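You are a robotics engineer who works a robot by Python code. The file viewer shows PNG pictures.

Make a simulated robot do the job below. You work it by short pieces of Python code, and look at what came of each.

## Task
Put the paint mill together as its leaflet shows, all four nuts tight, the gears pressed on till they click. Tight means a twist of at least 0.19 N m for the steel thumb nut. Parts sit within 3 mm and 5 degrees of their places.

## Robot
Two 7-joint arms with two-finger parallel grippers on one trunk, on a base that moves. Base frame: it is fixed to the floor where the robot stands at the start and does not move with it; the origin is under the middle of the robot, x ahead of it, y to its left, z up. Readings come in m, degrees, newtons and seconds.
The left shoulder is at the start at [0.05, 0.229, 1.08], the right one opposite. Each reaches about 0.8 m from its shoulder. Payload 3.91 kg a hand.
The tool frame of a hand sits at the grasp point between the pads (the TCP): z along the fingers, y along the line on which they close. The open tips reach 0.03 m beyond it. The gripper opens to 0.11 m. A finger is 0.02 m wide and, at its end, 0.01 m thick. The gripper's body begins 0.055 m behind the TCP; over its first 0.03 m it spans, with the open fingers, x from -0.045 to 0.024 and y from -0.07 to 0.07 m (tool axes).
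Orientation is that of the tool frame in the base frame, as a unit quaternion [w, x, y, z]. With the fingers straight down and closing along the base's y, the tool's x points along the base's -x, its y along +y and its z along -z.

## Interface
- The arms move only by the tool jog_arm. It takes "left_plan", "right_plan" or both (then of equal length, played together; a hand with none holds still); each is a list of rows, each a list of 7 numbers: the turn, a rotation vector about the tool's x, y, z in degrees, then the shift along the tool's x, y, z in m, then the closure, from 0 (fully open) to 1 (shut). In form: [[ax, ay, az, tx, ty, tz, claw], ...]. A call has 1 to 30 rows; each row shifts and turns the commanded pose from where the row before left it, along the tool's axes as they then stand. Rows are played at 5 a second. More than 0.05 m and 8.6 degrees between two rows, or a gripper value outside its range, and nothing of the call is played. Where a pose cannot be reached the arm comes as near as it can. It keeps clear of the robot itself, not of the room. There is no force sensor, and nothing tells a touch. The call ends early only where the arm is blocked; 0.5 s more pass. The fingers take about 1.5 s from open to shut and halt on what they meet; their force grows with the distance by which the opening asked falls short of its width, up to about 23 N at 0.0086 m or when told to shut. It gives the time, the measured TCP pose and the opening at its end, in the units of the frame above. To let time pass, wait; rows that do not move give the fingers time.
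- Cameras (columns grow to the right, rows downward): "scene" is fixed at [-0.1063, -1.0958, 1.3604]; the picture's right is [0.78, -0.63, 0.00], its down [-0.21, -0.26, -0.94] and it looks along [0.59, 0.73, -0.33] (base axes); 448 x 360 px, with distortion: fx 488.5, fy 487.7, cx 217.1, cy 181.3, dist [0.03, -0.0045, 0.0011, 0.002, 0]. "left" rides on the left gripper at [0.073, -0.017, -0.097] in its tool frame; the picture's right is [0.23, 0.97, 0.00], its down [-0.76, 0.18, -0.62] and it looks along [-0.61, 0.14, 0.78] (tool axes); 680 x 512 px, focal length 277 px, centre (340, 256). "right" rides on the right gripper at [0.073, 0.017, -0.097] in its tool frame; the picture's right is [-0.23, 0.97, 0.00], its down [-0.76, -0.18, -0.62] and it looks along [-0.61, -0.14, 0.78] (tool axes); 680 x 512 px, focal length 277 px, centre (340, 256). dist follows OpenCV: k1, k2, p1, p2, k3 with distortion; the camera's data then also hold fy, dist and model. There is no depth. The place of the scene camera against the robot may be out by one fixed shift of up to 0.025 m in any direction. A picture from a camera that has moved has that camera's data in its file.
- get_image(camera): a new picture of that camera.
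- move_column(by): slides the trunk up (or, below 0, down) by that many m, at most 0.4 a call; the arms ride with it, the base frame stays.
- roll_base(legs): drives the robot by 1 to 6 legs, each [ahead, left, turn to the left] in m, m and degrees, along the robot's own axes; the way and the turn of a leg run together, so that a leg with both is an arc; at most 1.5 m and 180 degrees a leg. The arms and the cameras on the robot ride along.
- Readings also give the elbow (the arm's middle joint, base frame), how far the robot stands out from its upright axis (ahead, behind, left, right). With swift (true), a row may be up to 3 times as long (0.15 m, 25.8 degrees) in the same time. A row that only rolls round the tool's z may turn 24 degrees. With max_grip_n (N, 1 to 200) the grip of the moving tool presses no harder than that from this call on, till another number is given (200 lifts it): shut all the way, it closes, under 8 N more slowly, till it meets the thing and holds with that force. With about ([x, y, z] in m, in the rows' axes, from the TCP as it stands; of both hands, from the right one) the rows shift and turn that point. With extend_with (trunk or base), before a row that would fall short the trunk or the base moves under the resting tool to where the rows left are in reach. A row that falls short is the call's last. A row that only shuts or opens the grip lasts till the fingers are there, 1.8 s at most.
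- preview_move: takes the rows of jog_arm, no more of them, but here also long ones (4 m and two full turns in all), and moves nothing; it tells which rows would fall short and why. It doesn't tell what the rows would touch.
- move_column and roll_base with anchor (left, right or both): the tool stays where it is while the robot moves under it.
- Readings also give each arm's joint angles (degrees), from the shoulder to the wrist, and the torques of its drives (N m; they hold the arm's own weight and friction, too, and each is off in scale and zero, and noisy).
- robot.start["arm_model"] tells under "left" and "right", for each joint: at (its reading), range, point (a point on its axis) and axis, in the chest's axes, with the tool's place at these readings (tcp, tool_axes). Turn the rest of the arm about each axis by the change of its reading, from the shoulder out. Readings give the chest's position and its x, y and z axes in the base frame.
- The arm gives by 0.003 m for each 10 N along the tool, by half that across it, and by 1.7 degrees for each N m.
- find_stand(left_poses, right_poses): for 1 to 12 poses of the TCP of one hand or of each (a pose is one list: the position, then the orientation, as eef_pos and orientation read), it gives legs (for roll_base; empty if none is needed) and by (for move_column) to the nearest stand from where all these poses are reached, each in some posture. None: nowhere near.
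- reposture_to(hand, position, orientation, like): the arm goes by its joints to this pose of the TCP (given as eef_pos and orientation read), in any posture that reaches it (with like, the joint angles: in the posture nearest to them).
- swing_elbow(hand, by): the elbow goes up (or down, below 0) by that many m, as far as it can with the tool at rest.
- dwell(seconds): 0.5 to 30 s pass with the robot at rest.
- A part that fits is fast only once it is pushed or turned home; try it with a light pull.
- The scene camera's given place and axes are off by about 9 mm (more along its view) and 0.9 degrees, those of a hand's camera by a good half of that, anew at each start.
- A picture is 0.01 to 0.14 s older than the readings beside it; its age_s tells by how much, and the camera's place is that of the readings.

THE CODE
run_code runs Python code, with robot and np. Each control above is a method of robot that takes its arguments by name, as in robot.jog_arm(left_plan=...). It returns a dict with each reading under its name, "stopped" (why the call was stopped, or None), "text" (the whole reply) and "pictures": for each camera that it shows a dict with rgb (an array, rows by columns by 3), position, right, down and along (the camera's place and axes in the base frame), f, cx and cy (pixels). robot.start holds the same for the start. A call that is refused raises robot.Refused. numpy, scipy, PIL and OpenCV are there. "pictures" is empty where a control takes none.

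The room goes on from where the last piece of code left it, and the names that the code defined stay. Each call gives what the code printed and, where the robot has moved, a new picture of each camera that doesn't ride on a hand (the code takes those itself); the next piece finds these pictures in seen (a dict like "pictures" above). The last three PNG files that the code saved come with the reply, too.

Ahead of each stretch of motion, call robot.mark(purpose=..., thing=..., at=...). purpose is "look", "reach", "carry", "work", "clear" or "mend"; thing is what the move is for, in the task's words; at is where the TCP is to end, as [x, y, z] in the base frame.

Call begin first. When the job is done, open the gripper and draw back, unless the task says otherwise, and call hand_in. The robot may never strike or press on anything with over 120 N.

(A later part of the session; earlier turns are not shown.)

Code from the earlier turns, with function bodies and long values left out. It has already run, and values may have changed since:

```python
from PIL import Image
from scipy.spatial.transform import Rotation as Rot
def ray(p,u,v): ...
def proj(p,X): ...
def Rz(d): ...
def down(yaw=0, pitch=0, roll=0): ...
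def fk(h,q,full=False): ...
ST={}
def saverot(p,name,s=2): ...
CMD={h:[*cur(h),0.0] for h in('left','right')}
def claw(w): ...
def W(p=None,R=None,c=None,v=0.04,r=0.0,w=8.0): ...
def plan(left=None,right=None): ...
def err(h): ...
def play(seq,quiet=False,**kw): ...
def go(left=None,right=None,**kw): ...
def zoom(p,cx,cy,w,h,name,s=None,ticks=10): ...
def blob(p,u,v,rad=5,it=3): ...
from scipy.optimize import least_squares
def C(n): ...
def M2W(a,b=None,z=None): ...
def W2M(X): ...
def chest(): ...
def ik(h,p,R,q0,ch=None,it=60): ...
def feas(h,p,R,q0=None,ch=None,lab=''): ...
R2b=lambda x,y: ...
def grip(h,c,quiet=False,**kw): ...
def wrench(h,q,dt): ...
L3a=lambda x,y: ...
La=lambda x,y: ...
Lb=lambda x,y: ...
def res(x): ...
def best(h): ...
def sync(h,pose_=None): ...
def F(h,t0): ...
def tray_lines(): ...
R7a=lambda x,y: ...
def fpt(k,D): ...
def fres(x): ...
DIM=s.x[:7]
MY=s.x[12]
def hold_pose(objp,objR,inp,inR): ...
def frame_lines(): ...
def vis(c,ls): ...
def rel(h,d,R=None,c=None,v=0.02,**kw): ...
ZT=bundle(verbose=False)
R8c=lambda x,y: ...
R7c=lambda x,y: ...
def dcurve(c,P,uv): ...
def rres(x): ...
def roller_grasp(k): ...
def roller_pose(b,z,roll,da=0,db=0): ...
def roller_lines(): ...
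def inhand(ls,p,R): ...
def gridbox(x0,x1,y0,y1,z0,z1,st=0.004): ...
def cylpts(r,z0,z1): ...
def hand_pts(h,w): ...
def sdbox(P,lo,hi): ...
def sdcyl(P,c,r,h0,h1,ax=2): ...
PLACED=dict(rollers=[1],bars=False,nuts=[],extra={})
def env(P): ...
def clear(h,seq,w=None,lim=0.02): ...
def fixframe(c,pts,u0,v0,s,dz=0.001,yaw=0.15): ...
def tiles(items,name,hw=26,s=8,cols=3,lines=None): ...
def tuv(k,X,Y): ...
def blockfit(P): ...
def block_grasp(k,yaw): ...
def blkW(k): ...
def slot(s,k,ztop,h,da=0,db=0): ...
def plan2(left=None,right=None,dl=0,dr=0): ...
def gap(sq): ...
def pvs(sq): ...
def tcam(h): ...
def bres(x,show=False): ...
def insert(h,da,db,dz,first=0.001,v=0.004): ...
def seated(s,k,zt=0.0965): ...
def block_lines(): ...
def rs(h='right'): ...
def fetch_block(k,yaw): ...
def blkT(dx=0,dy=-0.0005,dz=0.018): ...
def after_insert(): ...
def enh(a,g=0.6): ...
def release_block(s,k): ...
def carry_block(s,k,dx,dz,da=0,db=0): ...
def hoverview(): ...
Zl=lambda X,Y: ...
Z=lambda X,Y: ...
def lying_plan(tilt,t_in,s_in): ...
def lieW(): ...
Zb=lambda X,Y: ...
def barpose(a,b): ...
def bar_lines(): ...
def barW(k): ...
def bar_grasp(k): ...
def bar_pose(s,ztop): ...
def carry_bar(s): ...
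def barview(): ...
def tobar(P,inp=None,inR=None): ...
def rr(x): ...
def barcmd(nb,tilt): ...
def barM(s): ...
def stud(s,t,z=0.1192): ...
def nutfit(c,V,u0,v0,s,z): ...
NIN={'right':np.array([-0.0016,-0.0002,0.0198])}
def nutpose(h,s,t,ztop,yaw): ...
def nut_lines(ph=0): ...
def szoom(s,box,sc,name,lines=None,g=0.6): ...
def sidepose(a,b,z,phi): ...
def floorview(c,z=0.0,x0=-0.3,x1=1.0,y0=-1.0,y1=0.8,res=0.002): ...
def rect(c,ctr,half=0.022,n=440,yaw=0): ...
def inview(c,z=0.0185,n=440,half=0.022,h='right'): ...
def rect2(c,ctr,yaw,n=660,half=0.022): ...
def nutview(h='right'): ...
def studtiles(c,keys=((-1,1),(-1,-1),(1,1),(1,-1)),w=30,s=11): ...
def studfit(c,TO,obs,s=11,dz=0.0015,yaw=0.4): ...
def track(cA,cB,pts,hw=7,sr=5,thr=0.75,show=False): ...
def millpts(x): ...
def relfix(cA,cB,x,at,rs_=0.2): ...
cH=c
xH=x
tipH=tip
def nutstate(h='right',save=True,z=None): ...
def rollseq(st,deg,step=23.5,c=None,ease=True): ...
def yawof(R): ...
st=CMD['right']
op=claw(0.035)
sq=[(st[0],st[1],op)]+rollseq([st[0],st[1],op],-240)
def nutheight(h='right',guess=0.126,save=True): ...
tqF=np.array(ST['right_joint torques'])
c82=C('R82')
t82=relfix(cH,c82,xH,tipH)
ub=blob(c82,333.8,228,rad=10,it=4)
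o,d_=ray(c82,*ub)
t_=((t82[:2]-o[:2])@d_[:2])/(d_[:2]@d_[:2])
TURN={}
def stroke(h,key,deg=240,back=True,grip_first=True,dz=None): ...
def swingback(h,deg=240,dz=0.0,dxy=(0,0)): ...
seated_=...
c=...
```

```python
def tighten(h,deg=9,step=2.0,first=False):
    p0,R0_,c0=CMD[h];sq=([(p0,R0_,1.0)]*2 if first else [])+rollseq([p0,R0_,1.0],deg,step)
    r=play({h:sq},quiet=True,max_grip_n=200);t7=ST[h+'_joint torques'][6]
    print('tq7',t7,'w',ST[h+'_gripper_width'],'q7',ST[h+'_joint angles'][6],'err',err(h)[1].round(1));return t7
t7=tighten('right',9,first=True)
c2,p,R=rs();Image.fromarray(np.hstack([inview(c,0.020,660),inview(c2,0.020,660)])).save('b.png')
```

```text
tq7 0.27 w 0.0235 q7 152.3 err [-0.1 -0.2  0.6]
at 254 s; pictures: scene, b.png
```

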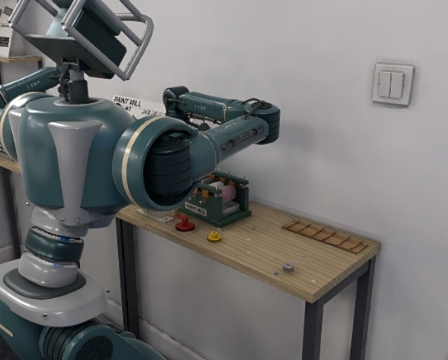

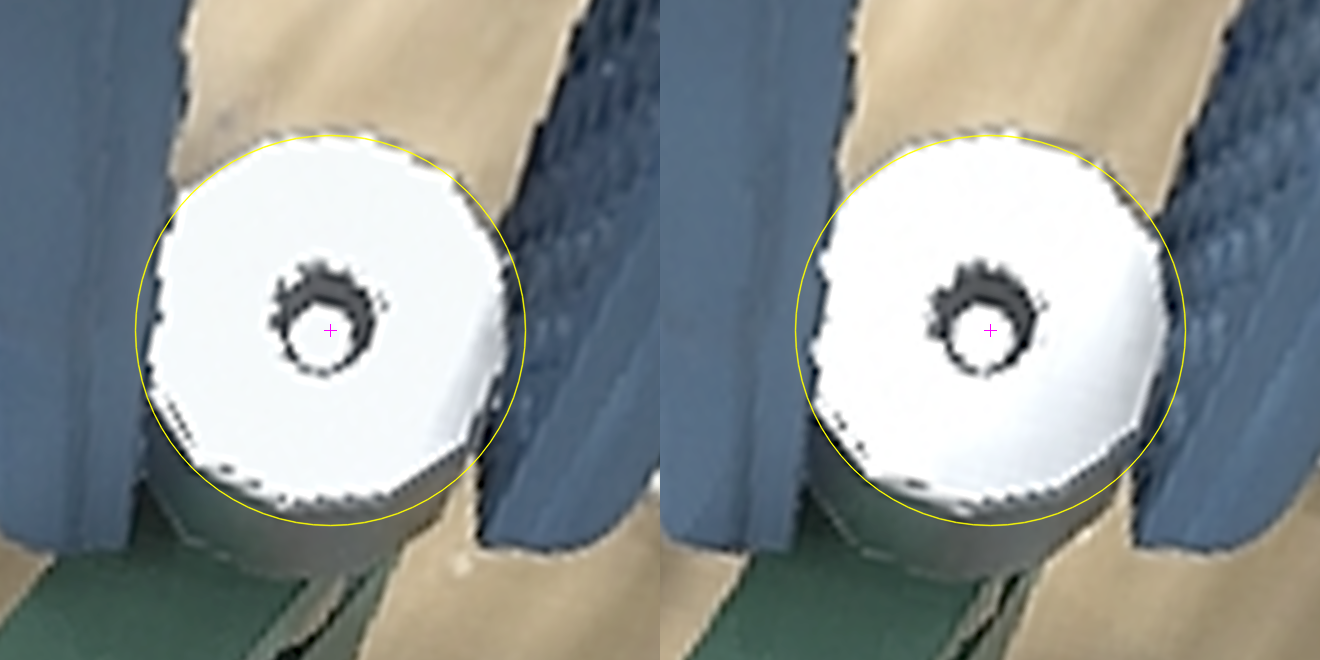

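```python
t7=tighten('right',7)
c3,p,R=rs();Image.fromarray(np.hstack([inview(c2,0.020,660),inview(c3,0.020,660)])).save('b.png')
```

```text
tq7 0.3 w 0.0235 q7 159.5 err [-0.1 -0.1  0.6]
at 256 s; pictures: scene, b.png
```

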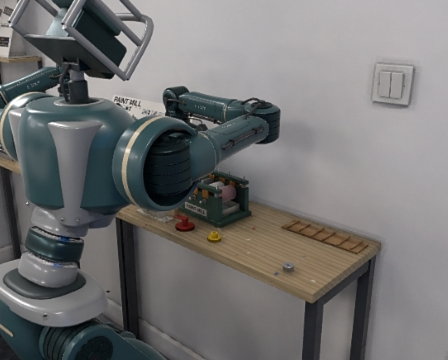

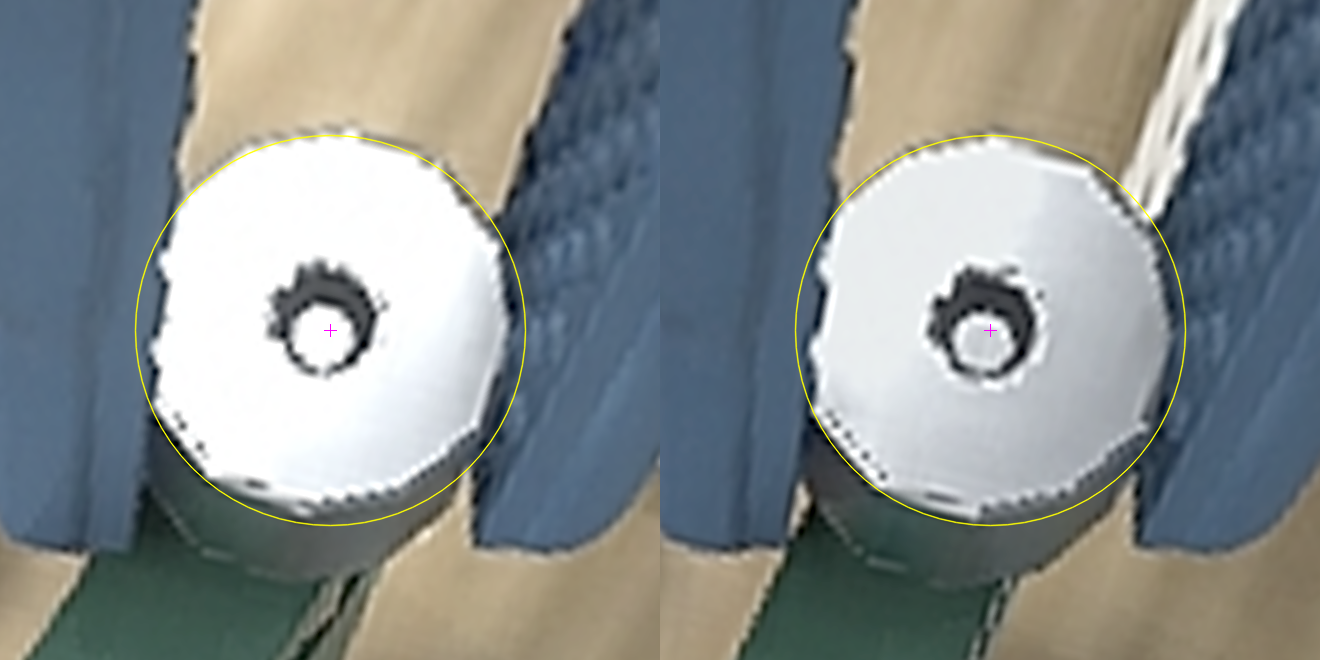

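```python
PLACED['nuts']=[(-1,1)]
nc=np.array([0.6307,-0.4595,0.8125]);g=np.array([nc[0],nc[1],ZT+0.0305])
p0=CMD['right'][0].copy();print(yawof(CMD['right'][1]))
robot.mark(purpose='clear',thing='steel thumb nut',at=(p0+[0,0,0.05]).tolist())
grip('right',claw(0.036),quiet=True)
wp=[W(p0+[0,0,0.05],down(-228),v=0.025,r=0.015,w=8.3),W([0.65,-0.27,0.975],down(-140),r=0.04,w=8.3),W([g[0],g[1],0.90],down(-88),r=0.03,w=8.3),W(g+[0,0,0.024],down(-85.5),v=0.018)]
sq=plan(right=wp);clear('right',sq['right'],lim=0.03)
robot.mark(purpose='reach',thing='steel thumb nut',at=g.tolist())
if pvs(sq):
    play(sq)
    c,p,R=rs();print(c['name'],p,R.T@(nc-p))
    Image.fromarray(inview(c,p[2]-0.8128,880)).save('a.png');saverot(c,'c.png')
```

```text
119.00000000000006
right 23 {'finger/stud': (0.0149, 0), 'finger/bar': (0.0148, 0), 'finger/nut': (0.0037, 0), 'finger/blocks': (0.0259, 0), 'finger/table': (0.0245, 22)}
every row is in reach
right t 261.5 n 23 pos [0.6291, -0.459, 0.8536] err mm [-1.6  0.5  2.1] deg [ 0.2  0.1 -0.4] w 0.0357 q [71.2, 93.0, -80.1, 134.2, -95.4, 82.8, -42.1] tq [4.75, 2.84, 4.93, 0.71, -0.05, -0.11, 0.01]
R91 [ 0.6285 -0.4589  0.8528] [-0.0009  0.0021  0.0403]
at 262 s; pictures: scene, a.png, c.png
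```

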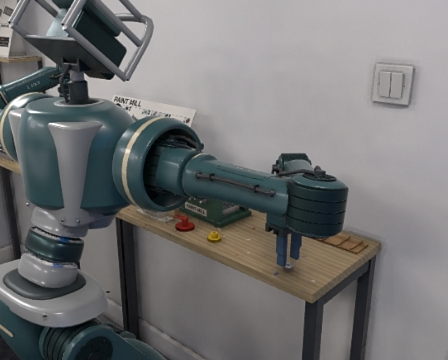

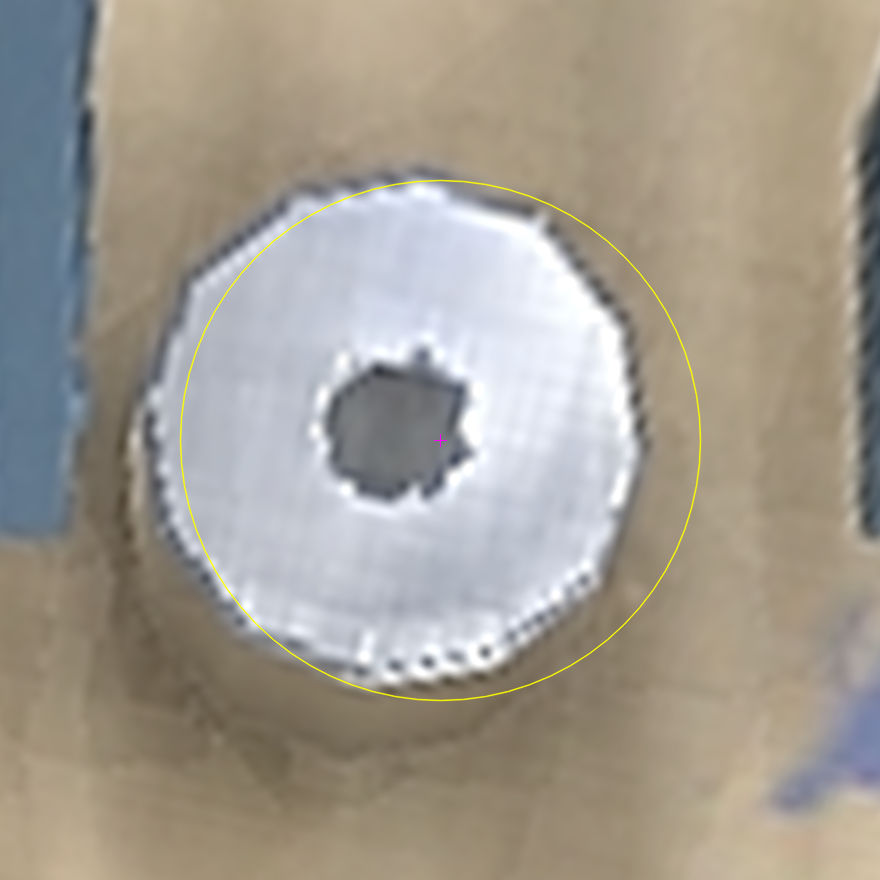

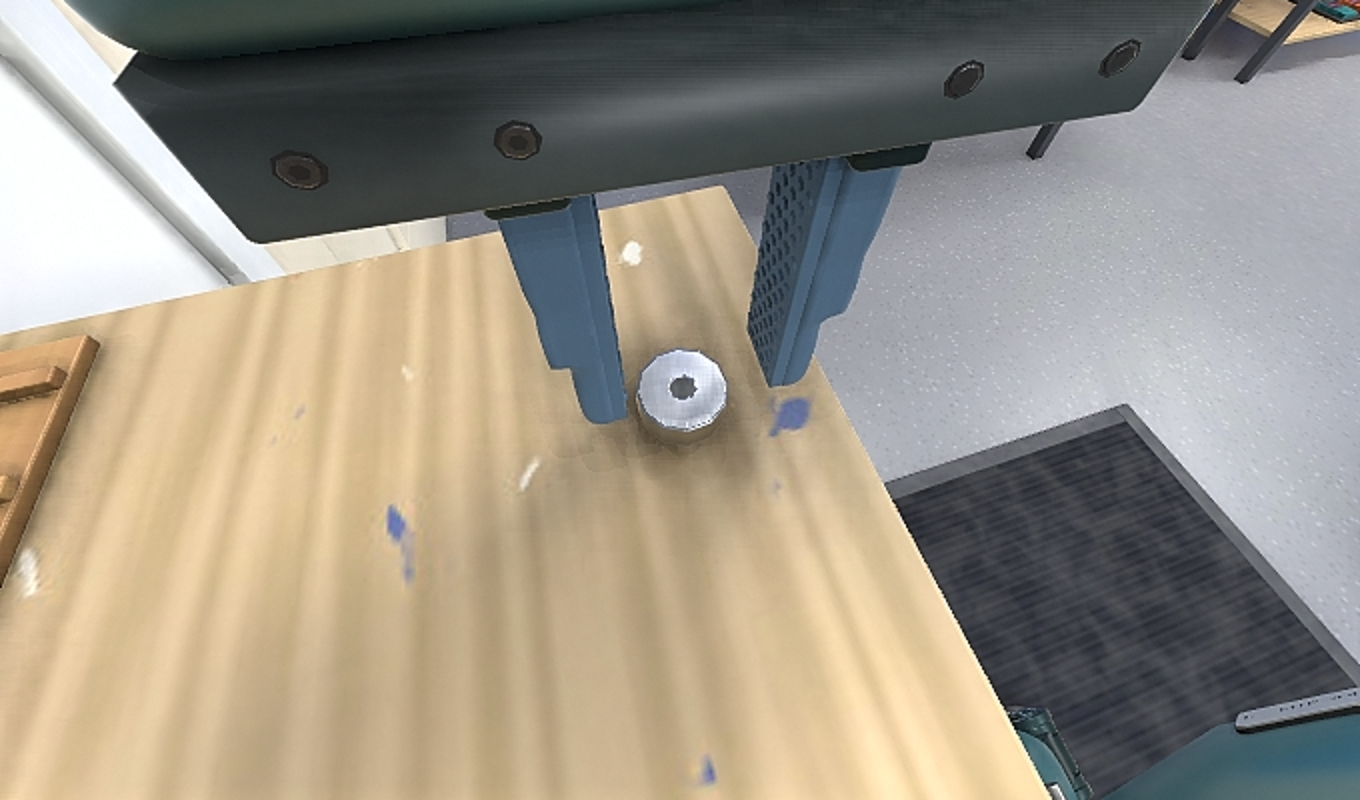

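```python
g=CMD['right'][0]+CMD['right'][1]@[-0.0005,0.0019,0];g[2]=ZT+0.0312
robot.mark(purpose='reach',thing='steel thumb nut',at=g.tolist())
go(right=[W(g,c=claw(0.033),v=0.01)])
grip('right',1.0,max_grip_n=12)
c2,p,R=rs();z2=p[2]-0.8122;print(c2['name'],z2)
robot.mark(purpose='carry',thing='steel thumb nut',at=nutpose('right',1,-1,0.125,0)[0].tolist())
go(right=[W(g+[0.006,0.01,0.034],v=0.012)])
c3,p,R=rs();print(c3['name'])
Image.fromarray(np.hstack([inview(c2,z2,660),inview(c3,z2,660)])).save('a.png')
```

```text
right t 262.6 n 4 pos [0.6315, -0.4589, 0.8295] err mm [-1.1  0.9  1.3] deg [ 0.2 -0.2 -0.2] w 0.0337 q [68.4, 92.1, -82.2, 133.0, -98.9, 79.3, -42.2] tq [3.74, 3.73, 4.21, 1.37, -0.06, -0.2, 0.01]
right t 263.5 n 1 pos [0.6299, -0.4606, 0.8307] err mm [-2.7 -0.8  2.5] deg [ 0.1 -0.1 -0.2] w 0.0251 q [68.4, 92.0, -82.2, 133.1, -98.9, 79.4, -42.1] tq [4.01, 3.46, 4.2, 1.23, -0.13, -0.09, -0.01]
R92 0.018170899796961626
right t 264.7 n 4 pos [0.638, -0.4498, 0.8643] err mm [-0.6  0.   2.1] deg [ 0.1 -0.1 -0.2] w 0.025 q [71.8, 90.4, -77.4, 133.2, -93.7, 85.8, -41.0] tq [5.32, 2.51, 5.12, 0.35, -0.01, -0.06, -0.07]
R93
at 265 s; pictures: scene, a.png
```

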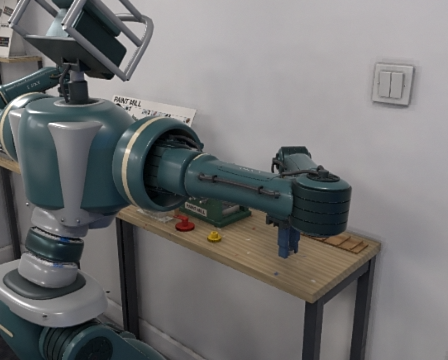

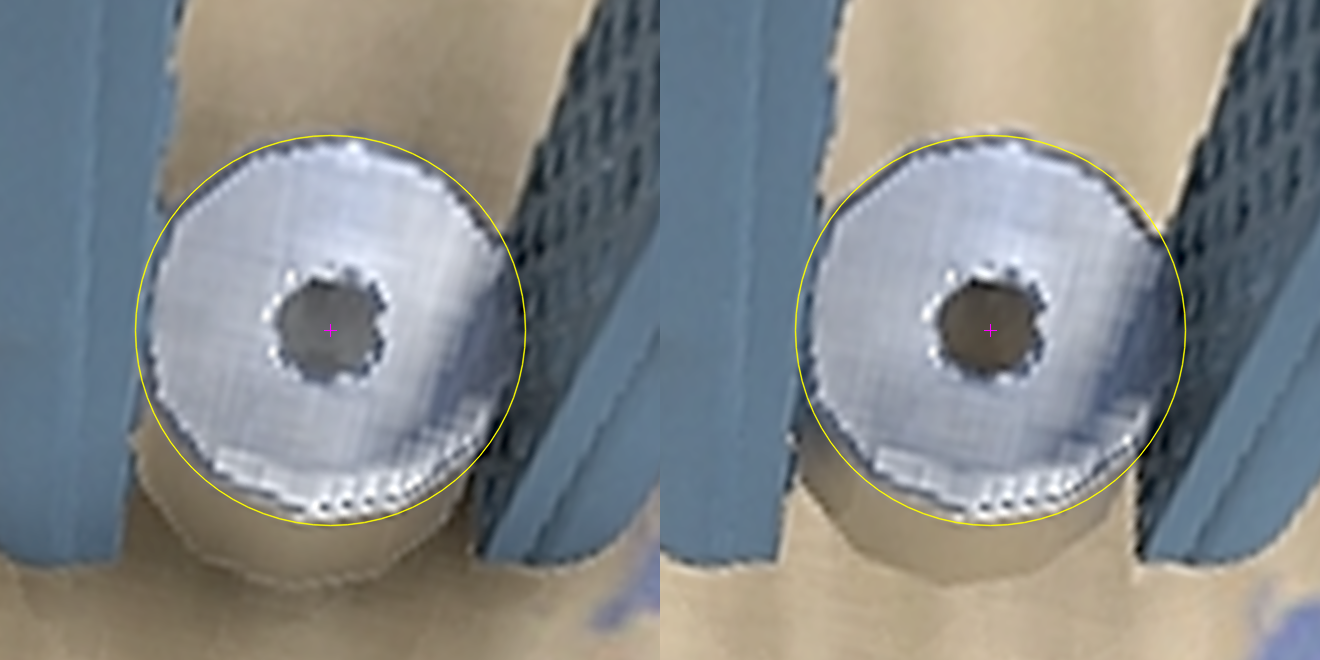

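```python
NIN['right']=np.array([-0.0003,0.0001,0.0183])
pa,Ra=nutpose('right',1,-1,0.1192+0.013+0.036,12)
wp=[W([0.70,-0.33,0.885],down(-50),r=0.04,v=0.025),W([0.745,-0.245,0.975],down(-15),r=0.035,v=0.025),W(pa-[0,0,0.002],Ra,v=0.025)]
sq=plan(right=wp);clear('right',sq['right'],0.025,lim=0.035)
if pvs(sq): play(sq)
c,p,R=nutview()
TO=studtiles(c,((1,-1),(1,1),(-1,-1)))
```

```text
right 15 {'finger/stud': (0.0339, 12)}
every row is in reach
right t 268.1 n 15 pos [0.7615, -0.1656, 0.9843] err mm [-0.6  0.1  2.9] deg [ 0.2 -0.1 -0.1] w 0.025 q [97.0, 27.1, -82.5, 91.6, -83.3, 100.3, -116.0] tq [13.98, 0.67, 6.41, -0.06, -0.11, -0.15, -0.01]
R94 nut top (mill) [ 0.0507 -0.0777  0.1687] w 0.025
a.png raw u = 439.5 - X/5 ; v = 299.5 - Y/5
None raw u = 394.5 - X/9 ; v = 254.5 - Y/9
(1, -1) model at tile px [149. 157.]
(1, 1) model at tile px [484. 150.]
(-1, -1) model at tile px [816. 164.]
at 268 s; pictures: scene, b.png, c.png, a.png
```

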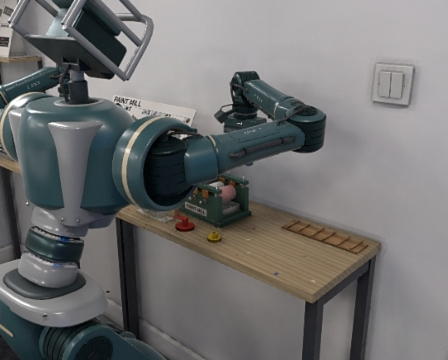

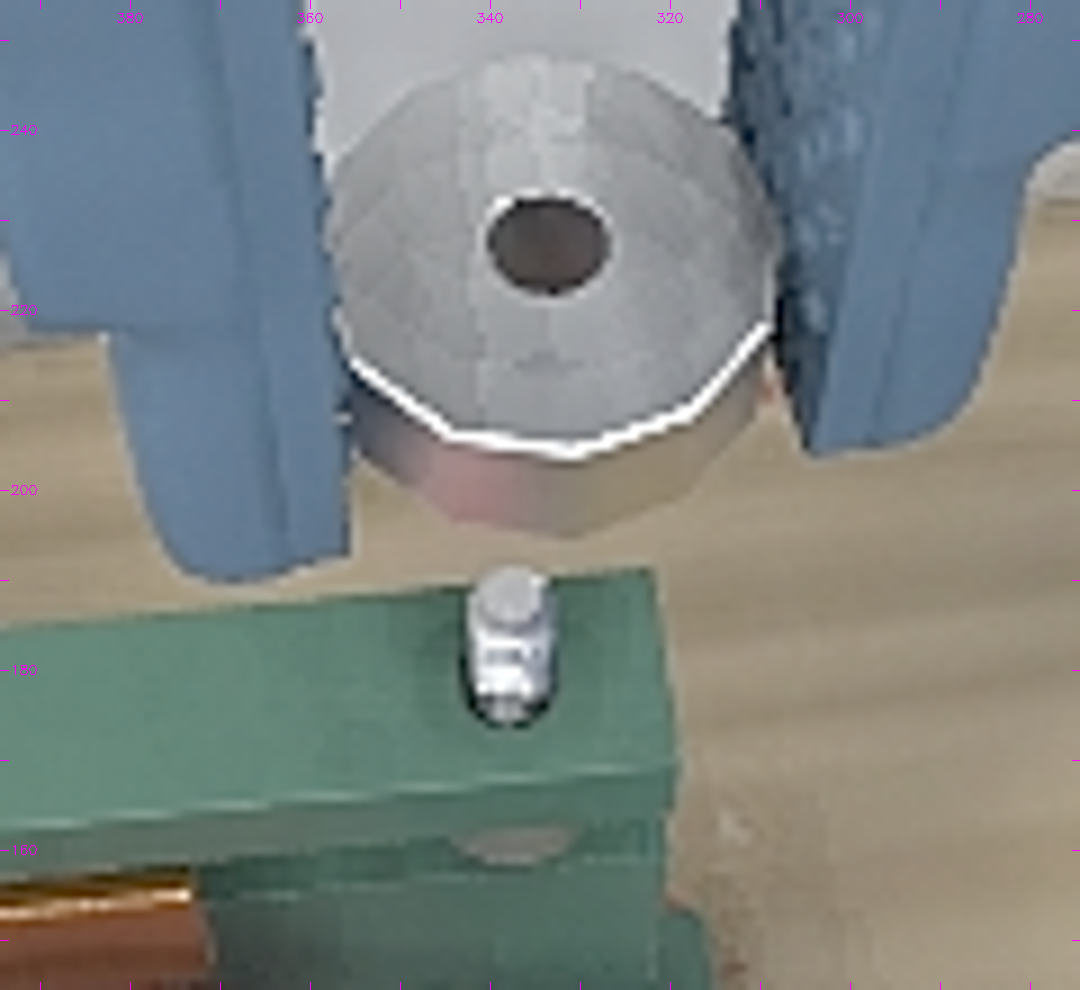

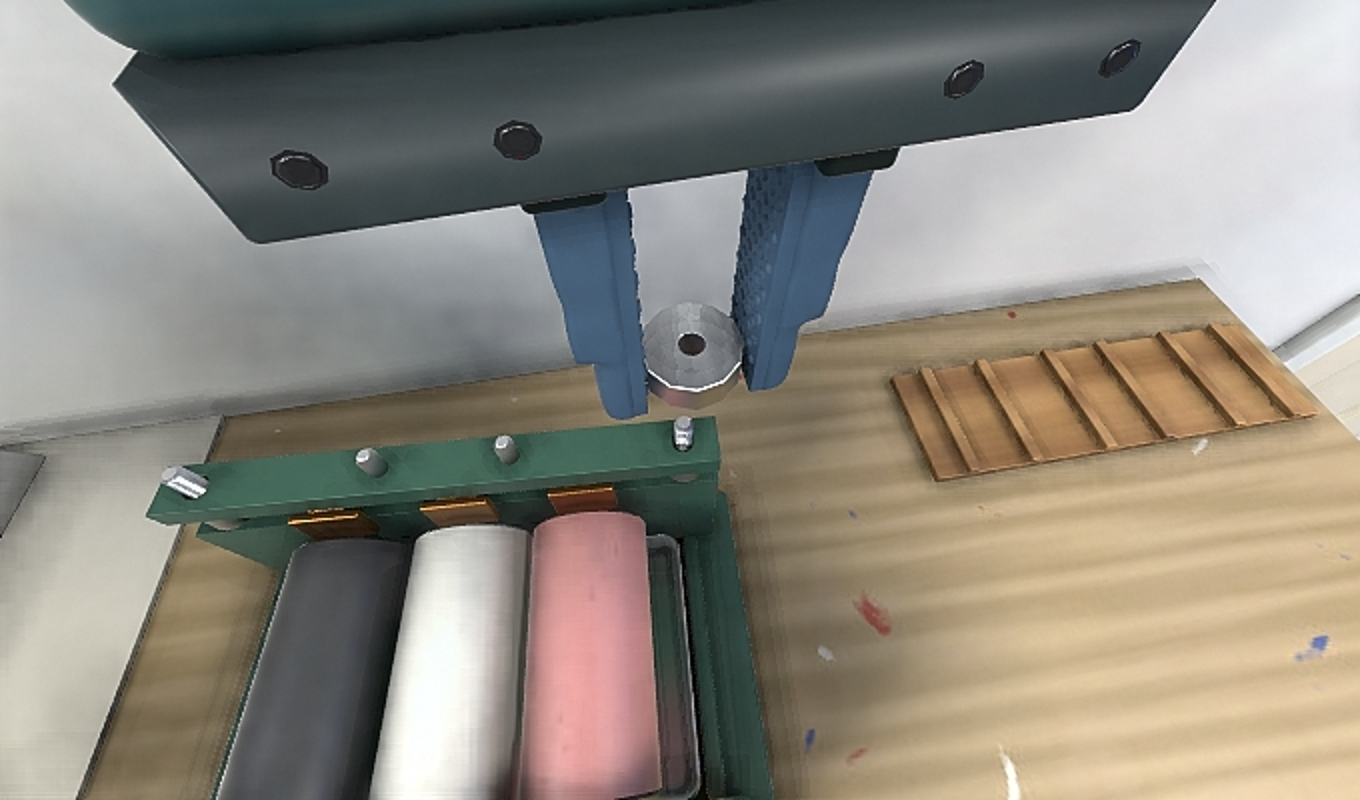

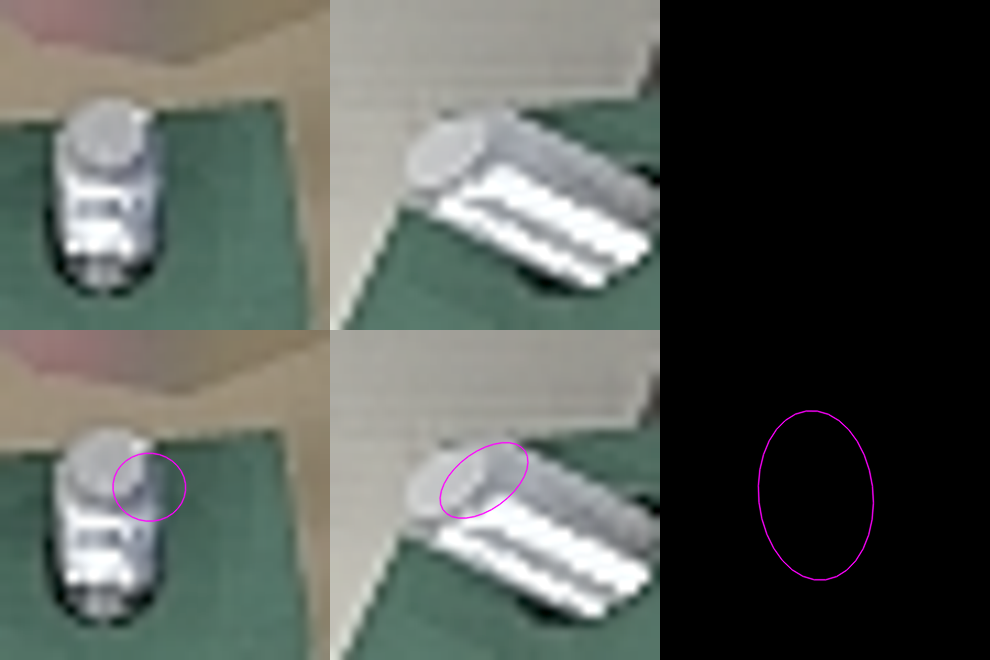

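```python
tip,x=studfit(c,TO,[(108,134),(446,152),None],yaw=0.8)
nb_=p+R@(NIN['right']+[0,0,0.013]);d=W2M(tip)-W2M(nb_);print('tip',W2M(tip),'diff mm',d*1000)
cH=c;xH=x;tipH=tip
go(right=[W(CMD['right'][0]+Rz(MY)@[d[0],d[1],d[2]+0.0012],v=0.009)])
tq0=np.array(ST['right_joint torques'])
c,p,R,tip,d=nutstate()
```

```text
frame offset mm [ 0.9  1.7 -0.2] yaw 0.56 res px [-0. -0.  0.  0.]
tip [ 0.0535 -0.076   0.1191] diff mm [  2.7424   1.6263 -36.6354]
right t 269.4 n 5 pos [0.7637, -0.1649, 0.9484] err mm [-1.1 -1.   2.4] deg [ 0.2 -0.1 -0.3] w 0.025 q [93.6, 27.5, -84.3, 92.5, -86.5, 97.0, -115.9] tq [14.46, 0.64, 6.44, 0.19, -0.08, -0.14, -0.04]
7 pts, shift mm [-1.5 -2.2 -1.6] rot [ 0.57 -0.08 -0.01] res [0.3 0.5 0.7 0.9 0.1 0.5 0.8]
R95 tip - nut bottom mm [-0.7 -1.2 -2.6] tip in tool [ 0.6 -1.  33.9] F [0. 0. 0.] w 0.025 tq7 -0.04
None raw u = 389.5 - X/6 ; v = 259.5 - Y/6
at 269 s; pictures: scene, b.png
```

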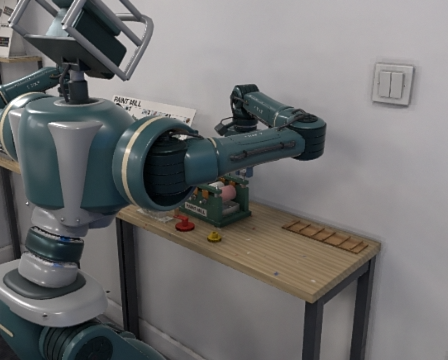

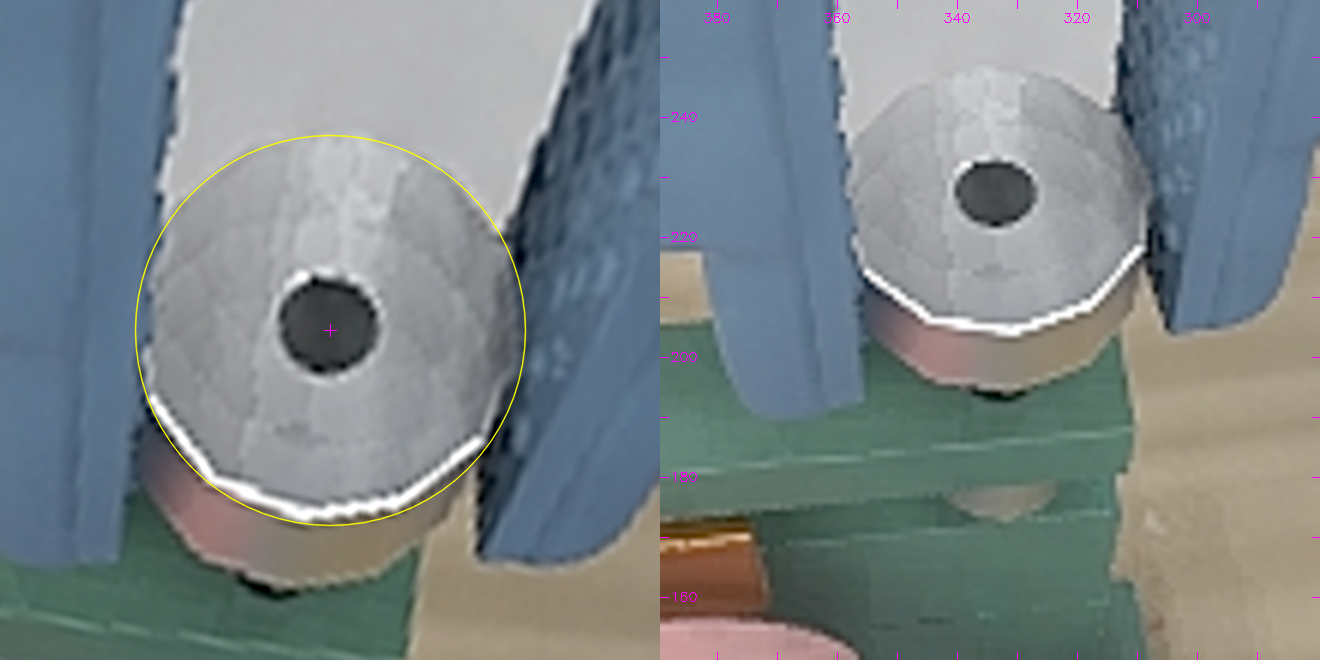

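```python
_mp=millpts
def millpts(x):
    Z_=np.array([0,0,1.]);L=[]
    for s in(-1,1):
        for t in(-1,1): L+=[([s*DIM[0]-0.008,t*0.0782,0.089],Z_),([s*0.041,t*0.073,0.037],Z_),([0.061,t*0.1,0.014],Z_),([s*DIM[0]-0.008,t*0.089,0.0965],Z_),([s*DIM[0],t*0.0211,0.1068],Z_)]
        for k in(-0.5,0.5): L.append(([s*0.037,k*DIM[6],0.072],Z_))
    return _mp(x)+[(M2W(Rz(x[3])@np.array(P)+x[:3]),n) for P,n in L]
def relfix(cA,cB,x,at,rs_=0.25):
    m=track(cA,cB,millpts(x),sr=9,thr=0.8)
    if len(m)<4: print('few matches',len(m));return at
    X=np.array([a[0] for a in m]);U=np.array([a[1] for a in m])
    def mv(y,X): return (X-at)@Rot.from_rotvec(np.radians(y[3:])).as_matrix().T+at+y[:3]
    fn=lambda y:np.concatenate([((proj(cB,mv(y,X))-U)/0.4).ravel(),y[:3]/0.003,y[3:]/rs_])
    r=least_squares(fn,np.zeros(6),x_scale=[.001]*3+[1]*3,loss='soft_l1');r=least_squares(fn,r.x,x_scale=[.001]*3+[1]*3,loss='cauchy')
    e=np.linalg.norm((r.fun[:-6]*0.4).reshape(-1,2),axis=1);print(len(m),'pts,',(e<0.8).sum(),'good, shift mm',(r.x[:3]@Rz(MY)*1000).round(1),'rot',r.x[3:].round(2),'median res',np.median(e).round(2));return at+r.x[:3]
c,p,R,tip,d=nutstate(save=False)
```

```text
23 pts, 18 good, shift mm [-1.3 -1.9 -1.8] rot [-0.13  0.15 -0.19] median res 0.29
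R96 tip - nut bottom mm [-0.5 -0.8 -2.9] tip in tool [ 0.3 -0.7 34.2] F [0. 0. 0.] w 0.025 tq7 -0.04
at 269 s; pictures: none, as the robot has not moved
```

```python
robot.mark(purpose='work',thing='steel thumb nut',at=(CMD['right'][0]+[0,0,-0.0125]).tolist())
insert('right',-0.0005,-0.0008,0.0128,v=0.0025)
c,p,R,tip,d=nutstate()
```

```text
right t 270.9 n 7 pos [0.7631, -0.1656, 0.9405] err mm [-1.2 -0.9  7.3] deg [ 0.4 -0.2 -0.3] w 0.0251 q [92.8, 27.7, -84.6, 93.0, -87.3, 96.2, -115.8] tq [10.85, 0.3, 3.92, 0.51, -0.03, -0.3, -0.05]
force (mill axes) [-0.3  0.7 -8.5] [ 0.05 -0.06  0.01]
18 pts, 15 good, shift mm [-1.  -1.4 -0. ] rot [-0.04  0.09 -0.2 ] median res 0.31
R97 tip - nut bottom mm [ 0.1 -0.1  7. ] tip in tool [-0.4  0.  24.3] F [-0.3  0.7 -8.5] w 0.0251 tq7 -0.05
None raw u = 389.5 - X/6 ; v = 259.5 - Y/6
at 271 s; pictures: scene, b.png
```

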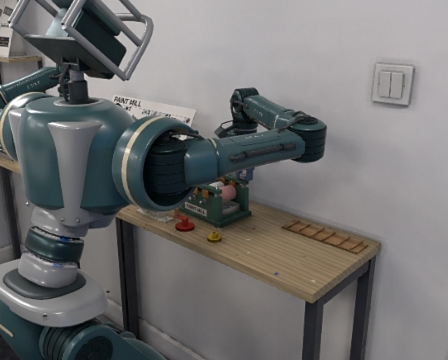

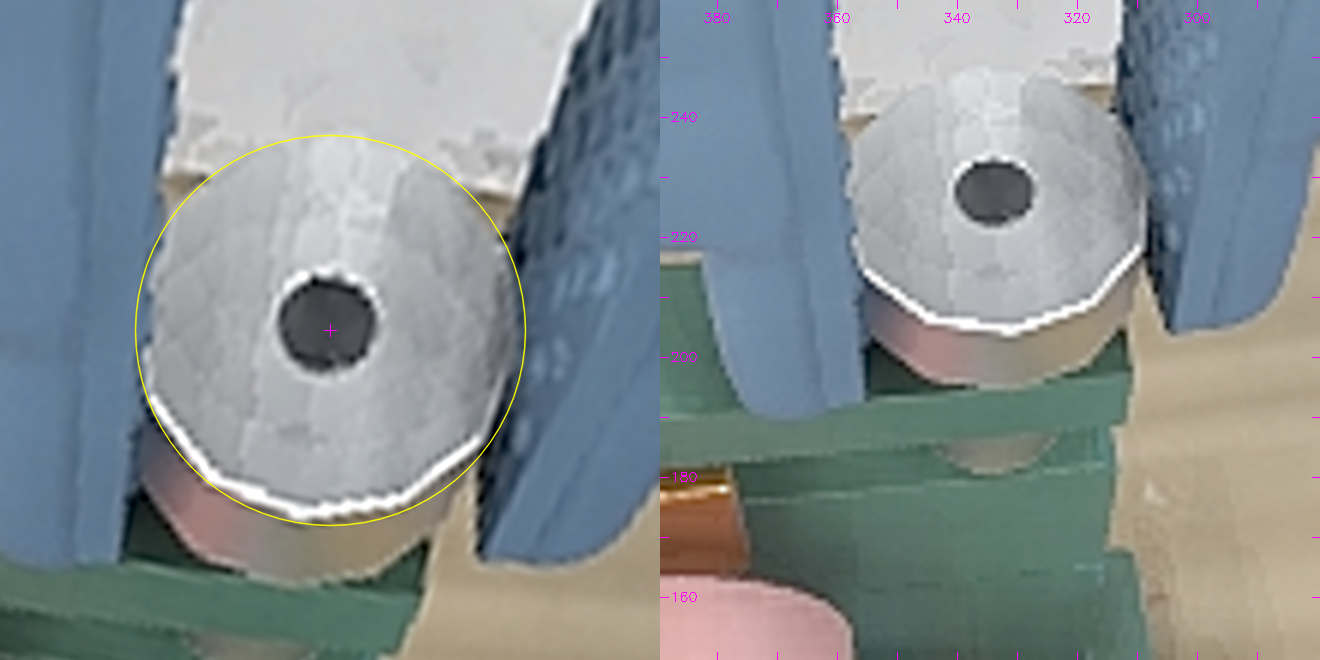

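```python
tqF=tq0.copy()
full=rollseq(CMD['right'],135);clear('right',full,0.036,lim=0.03)
t7=stroke('right','RR',135,grip_first=False)
c,p,R=rs();print(c['name']);saverot(c,'c.png')
```

```text
right 7 {'finger/frame': (0.0208, 6), 'finger/stud': (0.0127, 3), 'finger/roller': (0.0192, 6), 'finger/bar': (-0.0007, 6), 'finger/blocks': (0.0098, 1), 'cam/wall': (0.0093, 6)}
RR turned 135 tq7 0.03 w 0.025 F [ 0.5  1.2 -4.3] err [-2.2 -0.9  4.8] [ 0.3 -0.2 -0.1]
R98
at 273 s; pictures: scene, c.png
```

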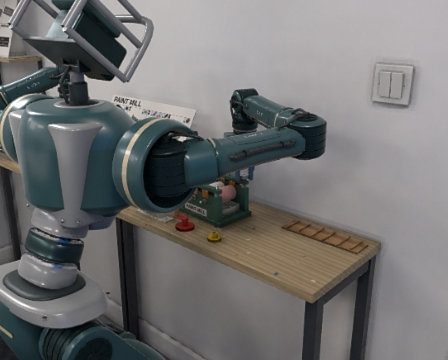

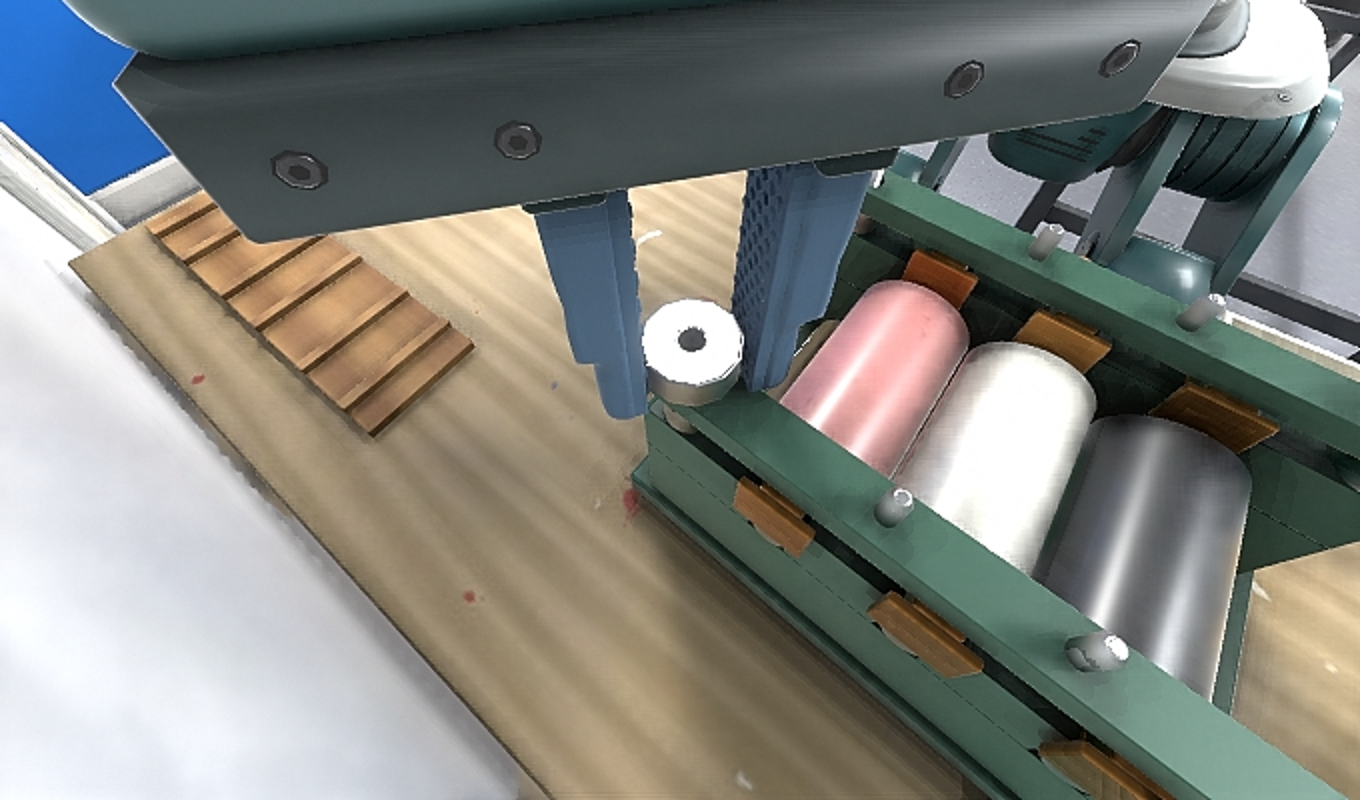

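```python
rel('right',[0,0,0.0062],v=0.003)
print(F('right',tq0))
```

```text
right t 273.9 n 4 pos [0.7618, -0.1648, 0.94] err mm [-2.5 -0.1  0.6] deg [ 0.2 -0.3  0.1] w 0.0252 q [95.2, 27.8, -87.3, 93.1, -85.2, 94.7, 19.0] tq [17.77, 0.24, 8.57, -0.65, -0.17, 0.01, -0.02]
(array([1.6837, 1.216 , 7.637 ]), array([-0.3753,  0.2482, -0.0218]))
at 274 s; pictures: scene
```

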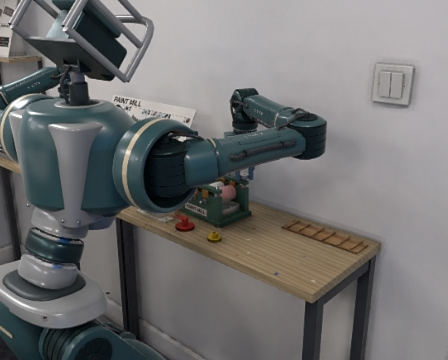

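```python
def rundown(h,key,deg,nmax,dz,first_dz=0.001):
    for i in range(nmax):
        swingback(h,deg,first_dz if i==0 else dz)
        t7=stroke(h,key,deg)
        if abs(t7-T7Z[h])>0.11: print('seated');return True
    return False
T7Z={'right':-0.02,'left':-0.03}
robot.mark(purpose='work',thing='steel thumb nut',at=(CMD['right'][0]+[0,0,-0.004]).tolist())
ok=rundown('right','RR',135,12,0.0003,0.0015)
c,p,R=rs();print(c['name'],W2M(p));Image.fromarray(inview(c,0.020,660)).save('b.png')
```

```text
RR turned 270 tq7 0.0 w 0.0252 F [ 3.4 -1.   2.3] err [-1.  -1.3  3.2] [ 0.   0.  -0.4]
RR turned 405 tq7 -0.01 w 0.0249 F [ 3.  -0.5  0.1] err [-1.  -1.2  3.2] [ 0.1 -0.1 -0.3]
RR turned 540 tq7 -0.08 w 0.0248 F [1.  1.1 2.5] err [-1.5  0.   1.3] [ 0.2 -0.  -0.3]
RR turned 675 tq7 -0.06 w 0.0246 F [ 0.7  0.9 -0.2] err [-0.7 -0.1  3.4] [ 0.2 -0.3 -0.3]
RR turned 810 tq7 -0.01 w 0.0248 F [ 2.2  4.2 -0.2] err [-1.   0.2  2.3] [-0.1 -0.1 -0.4]
RR turned 945 tq7 -0.1 w 0.0246 F [1.  0.6 2.6] err [-0.6 -0.7  1.7] [ 0.  -0.3 -0.3]
RR turned 1080 tq7 -0.08 w 0.0244 F [1.9 1.4 2.9] err [-1.5 -0.3  2.9] [-0.1 -0.1 -0.2]
RR turned 1215 tq7 0.0 w 0.024 F [ 2.9 -0.8  0.3] err [-2.4 -1.5  2.9] [ 0.1 -0.2 -0.1]
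RR turned 1350 tq7 0.0 w 0.024 F [-1.9 -1.1  0.3] err [-1.3  0.6  3.9] [ 0.1 -0.1 -0.2]
RR turned 1485 tq7 0.01 w 0.0234 F [ 2.   2.1 -0.2] err [-1.2  0.7  4.2] [ 0.1  0.1 -0.3]
RR turned 1620 tq7 -0.08 w 0.024 F [ 0.3  0.4 -0.3] err [-1.9 -0.8  2.5] [ 0.2 -0.  -0.3]
RR turned 1755 tq7 -0.07 w 0.0239 F [ 0.   0.5 -0.3] err [-1.8 -0.6  2.8] [-0.  -0.2 -0.2]
R99 [ 0.0513 -0.0779  0.1406]
at 339 s; pictures: scene, b.png
```

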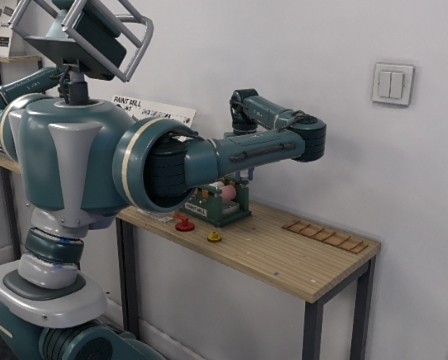

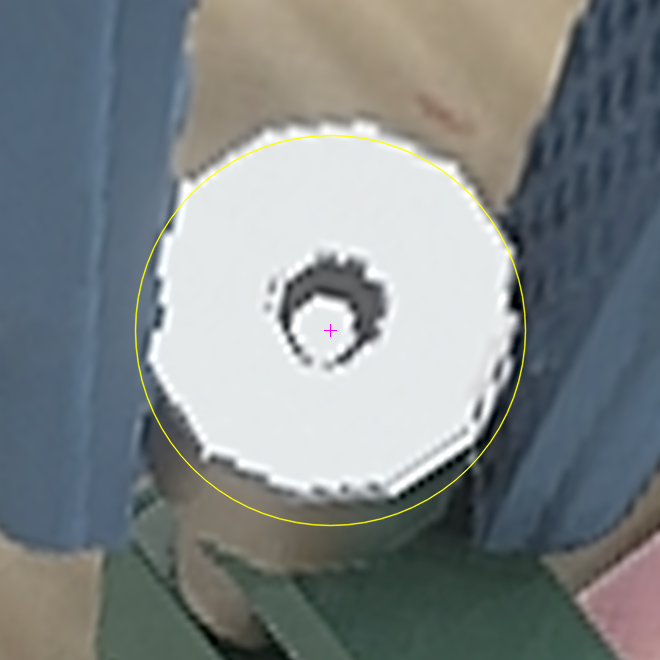

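```python
swingback('right',45,0.0)
p0,R0_,_=CMD['right'];play({'right':[(p0,R0_,1.0)]},quiet=True,max_grip_n=200)
c1,p,R=rs();print(ST['right_gripper_width'],ST['right_joint torques'][6])
t7=tighten('right',14)
c2,p,R=rs();Image.fromarray(np.hstack([inview(c1,0.020,660),inview(c2,0.020,660)])).save('b.png')
```

```text
0.0238 -0.08
tq7 0.41 w 0.0237 q7 -12.5 err [ 0.1 -0.1  0.6]
at 343 s; pictures: scene, b.png
```

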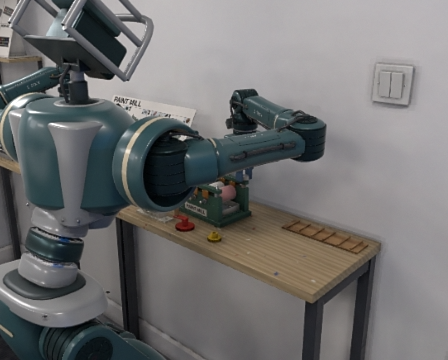

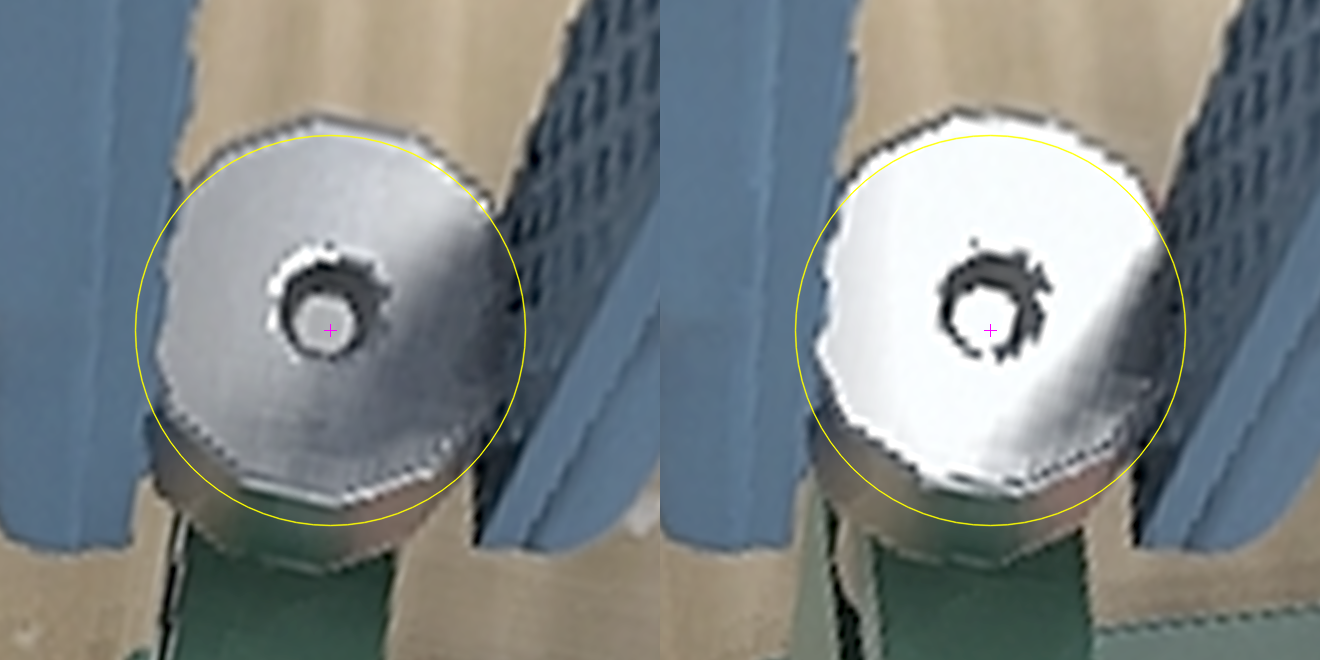

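```python
PLACED['nuts']=[(-1,1),(1,-1)]
na=np.array([0.5363,0.1798,0.8125]);gA=np.array([na[0],na[1],ZT+0.031])
print(ST['left_joint angles'],ST['left_elbow'],yawof(CMD['right'][1]))
for yw in(135,60,0,-15):
    q,e=ik('left',stud(1,1,0.142),down(yw),ST['left_joint angles']);print(yw,q.round(),e,(chest()[0]+chest()[1]@fk('left',q,True)[2][3]).round(2))
    clear('left',[(stud(1,1,0.140),down(yw),claw(0.035))],lim=0.04)
Rl3=down(MY-90,-76);pl3=M2W(0.0,-0.215,0.058);feas('right',pl3,Rl3)
p0=CMD['right'][0].copy()
wr=[W(p0+[0,0,0.035],v=0.02,r=0.012),W(M2W(0.03,-0.17,0.17),down(MY-90,-20),r=0.03,v=0.03),W(M2W(0.0,-0.21,0.10),down(MY-90,-65),r=0.02,v=0.03),W(pl3,Rl3,v=0.02)]
wl=[W([0.525,0.21,0.93],down(75),claw(0.036),r=0.04,v=0.03),W(gA+[0,0,0.024],v=0.02)]
grip_open=claw(0.036)
st=CMD['right'][2];CMD['right'][2]=grip_open
sq=plan2(left=wl,right=wr);CMD['right'][2]=st
clear('right',sq['right'],lim=0.035);clear('left',sq['left'],lim=0.035);gap(sq);pvs(sq)
q=np.array(ST['right_joint angles'])
for p_,R_,c_ in sq['right']: q,e=ik('right',p_,R_,q)
print(q.round(),chest()[0]+chest()[1]@fk('right',q,True)[2][3])
```

```text
[107.0, 96.2, -82.9, 120.0, -79.2, 111.6, -104.7] [0.2193, 0.3783, 1.0796] -92.0
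135 [ 99.  22. -93.  86. -82.  91.   9.] 3.873456149806561e-06 [0.56 0.22 1.12]
left 1 {'finger/frame': (0.0245, 0), 'finger/stud': (0.0145, 0), 'finger/roller': (0.0228, 0), 'finger/bar': (0.003, 0), 'finger/blocks': (0.0136, 0), 'body/wall': (0.0356, 0), 'body/leaflet': (0.0271, 0), 'cam/wall': (0.0048, 0)}
60 [ 98.  22. -92.  86. -83.  91. -66.] 5.82512937601621e-08 [0.56 0.22 1.12]
left 1 {'finger/frame': (0.0245, 0), 'finger/stud': (0.0145, 0), 'finger/roller': (0.0345, 0), 'finger/bar': (0.0031, 0), 'finger/blocks': (0.0142, 0), 'body/wall': (0.036, 0), 'body/leaflet': (0.0376, 0)}
0 [  97.   22.  -91.   86.  -83.   92. -126.] 1.2326500246289445e-05 [0.56 0.22 1.12]
left 1 {'finger/frame': (0.0245, 0), 'finger/stud': (0.0145, 0), 'finger/roller': (0.0227, 0), 'finger/bar': (0.003, 0), 'finger/blocks': (0.0135, 0), 'body/leaflet': (0.0225, 0)}
-15 [  97.   22.  -91.   86.  -84.   92. -141.] 1.217922651465625e-05 [0.56 0.22 1.11]
left 1 {'finger/frame': (0.0245, 0), 'finger/stud': (0.0145, 0), 'finger/roller': (0.0231, 0), 'finger/bar': (0.003, 0), 'finger/blocks': (0.0135, 0), 'body/leaflet': (0.0184, 0)}
 best margin 43 [  71.   74. -101.  101.   -8.   52. -114.] elbow [ 0.52 -0.65  1.04] share ok 0.39
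right 14 {'finger/frame': (0.0324, 0), 'finger/stud': (0.0132, 0), 'finger/roller': (0.0335, 0), 'finger/bar': (0.0123, 0), 'finger/nut': (0.0022, 0), 'finger/blocks': (0.0244, 0), 'body/table': (0.0276, 13)}
left 14 {'finger/table': (0.025, 13), 'finger/nutA': (0.0117, 13)}
hand gap 0.354
every row is in reach
[  43.   73.  -67.  101.  -21.   54. -104.] [ 0.5017 -0.6487  1.0053]
at 343 s; pictures: scene
```

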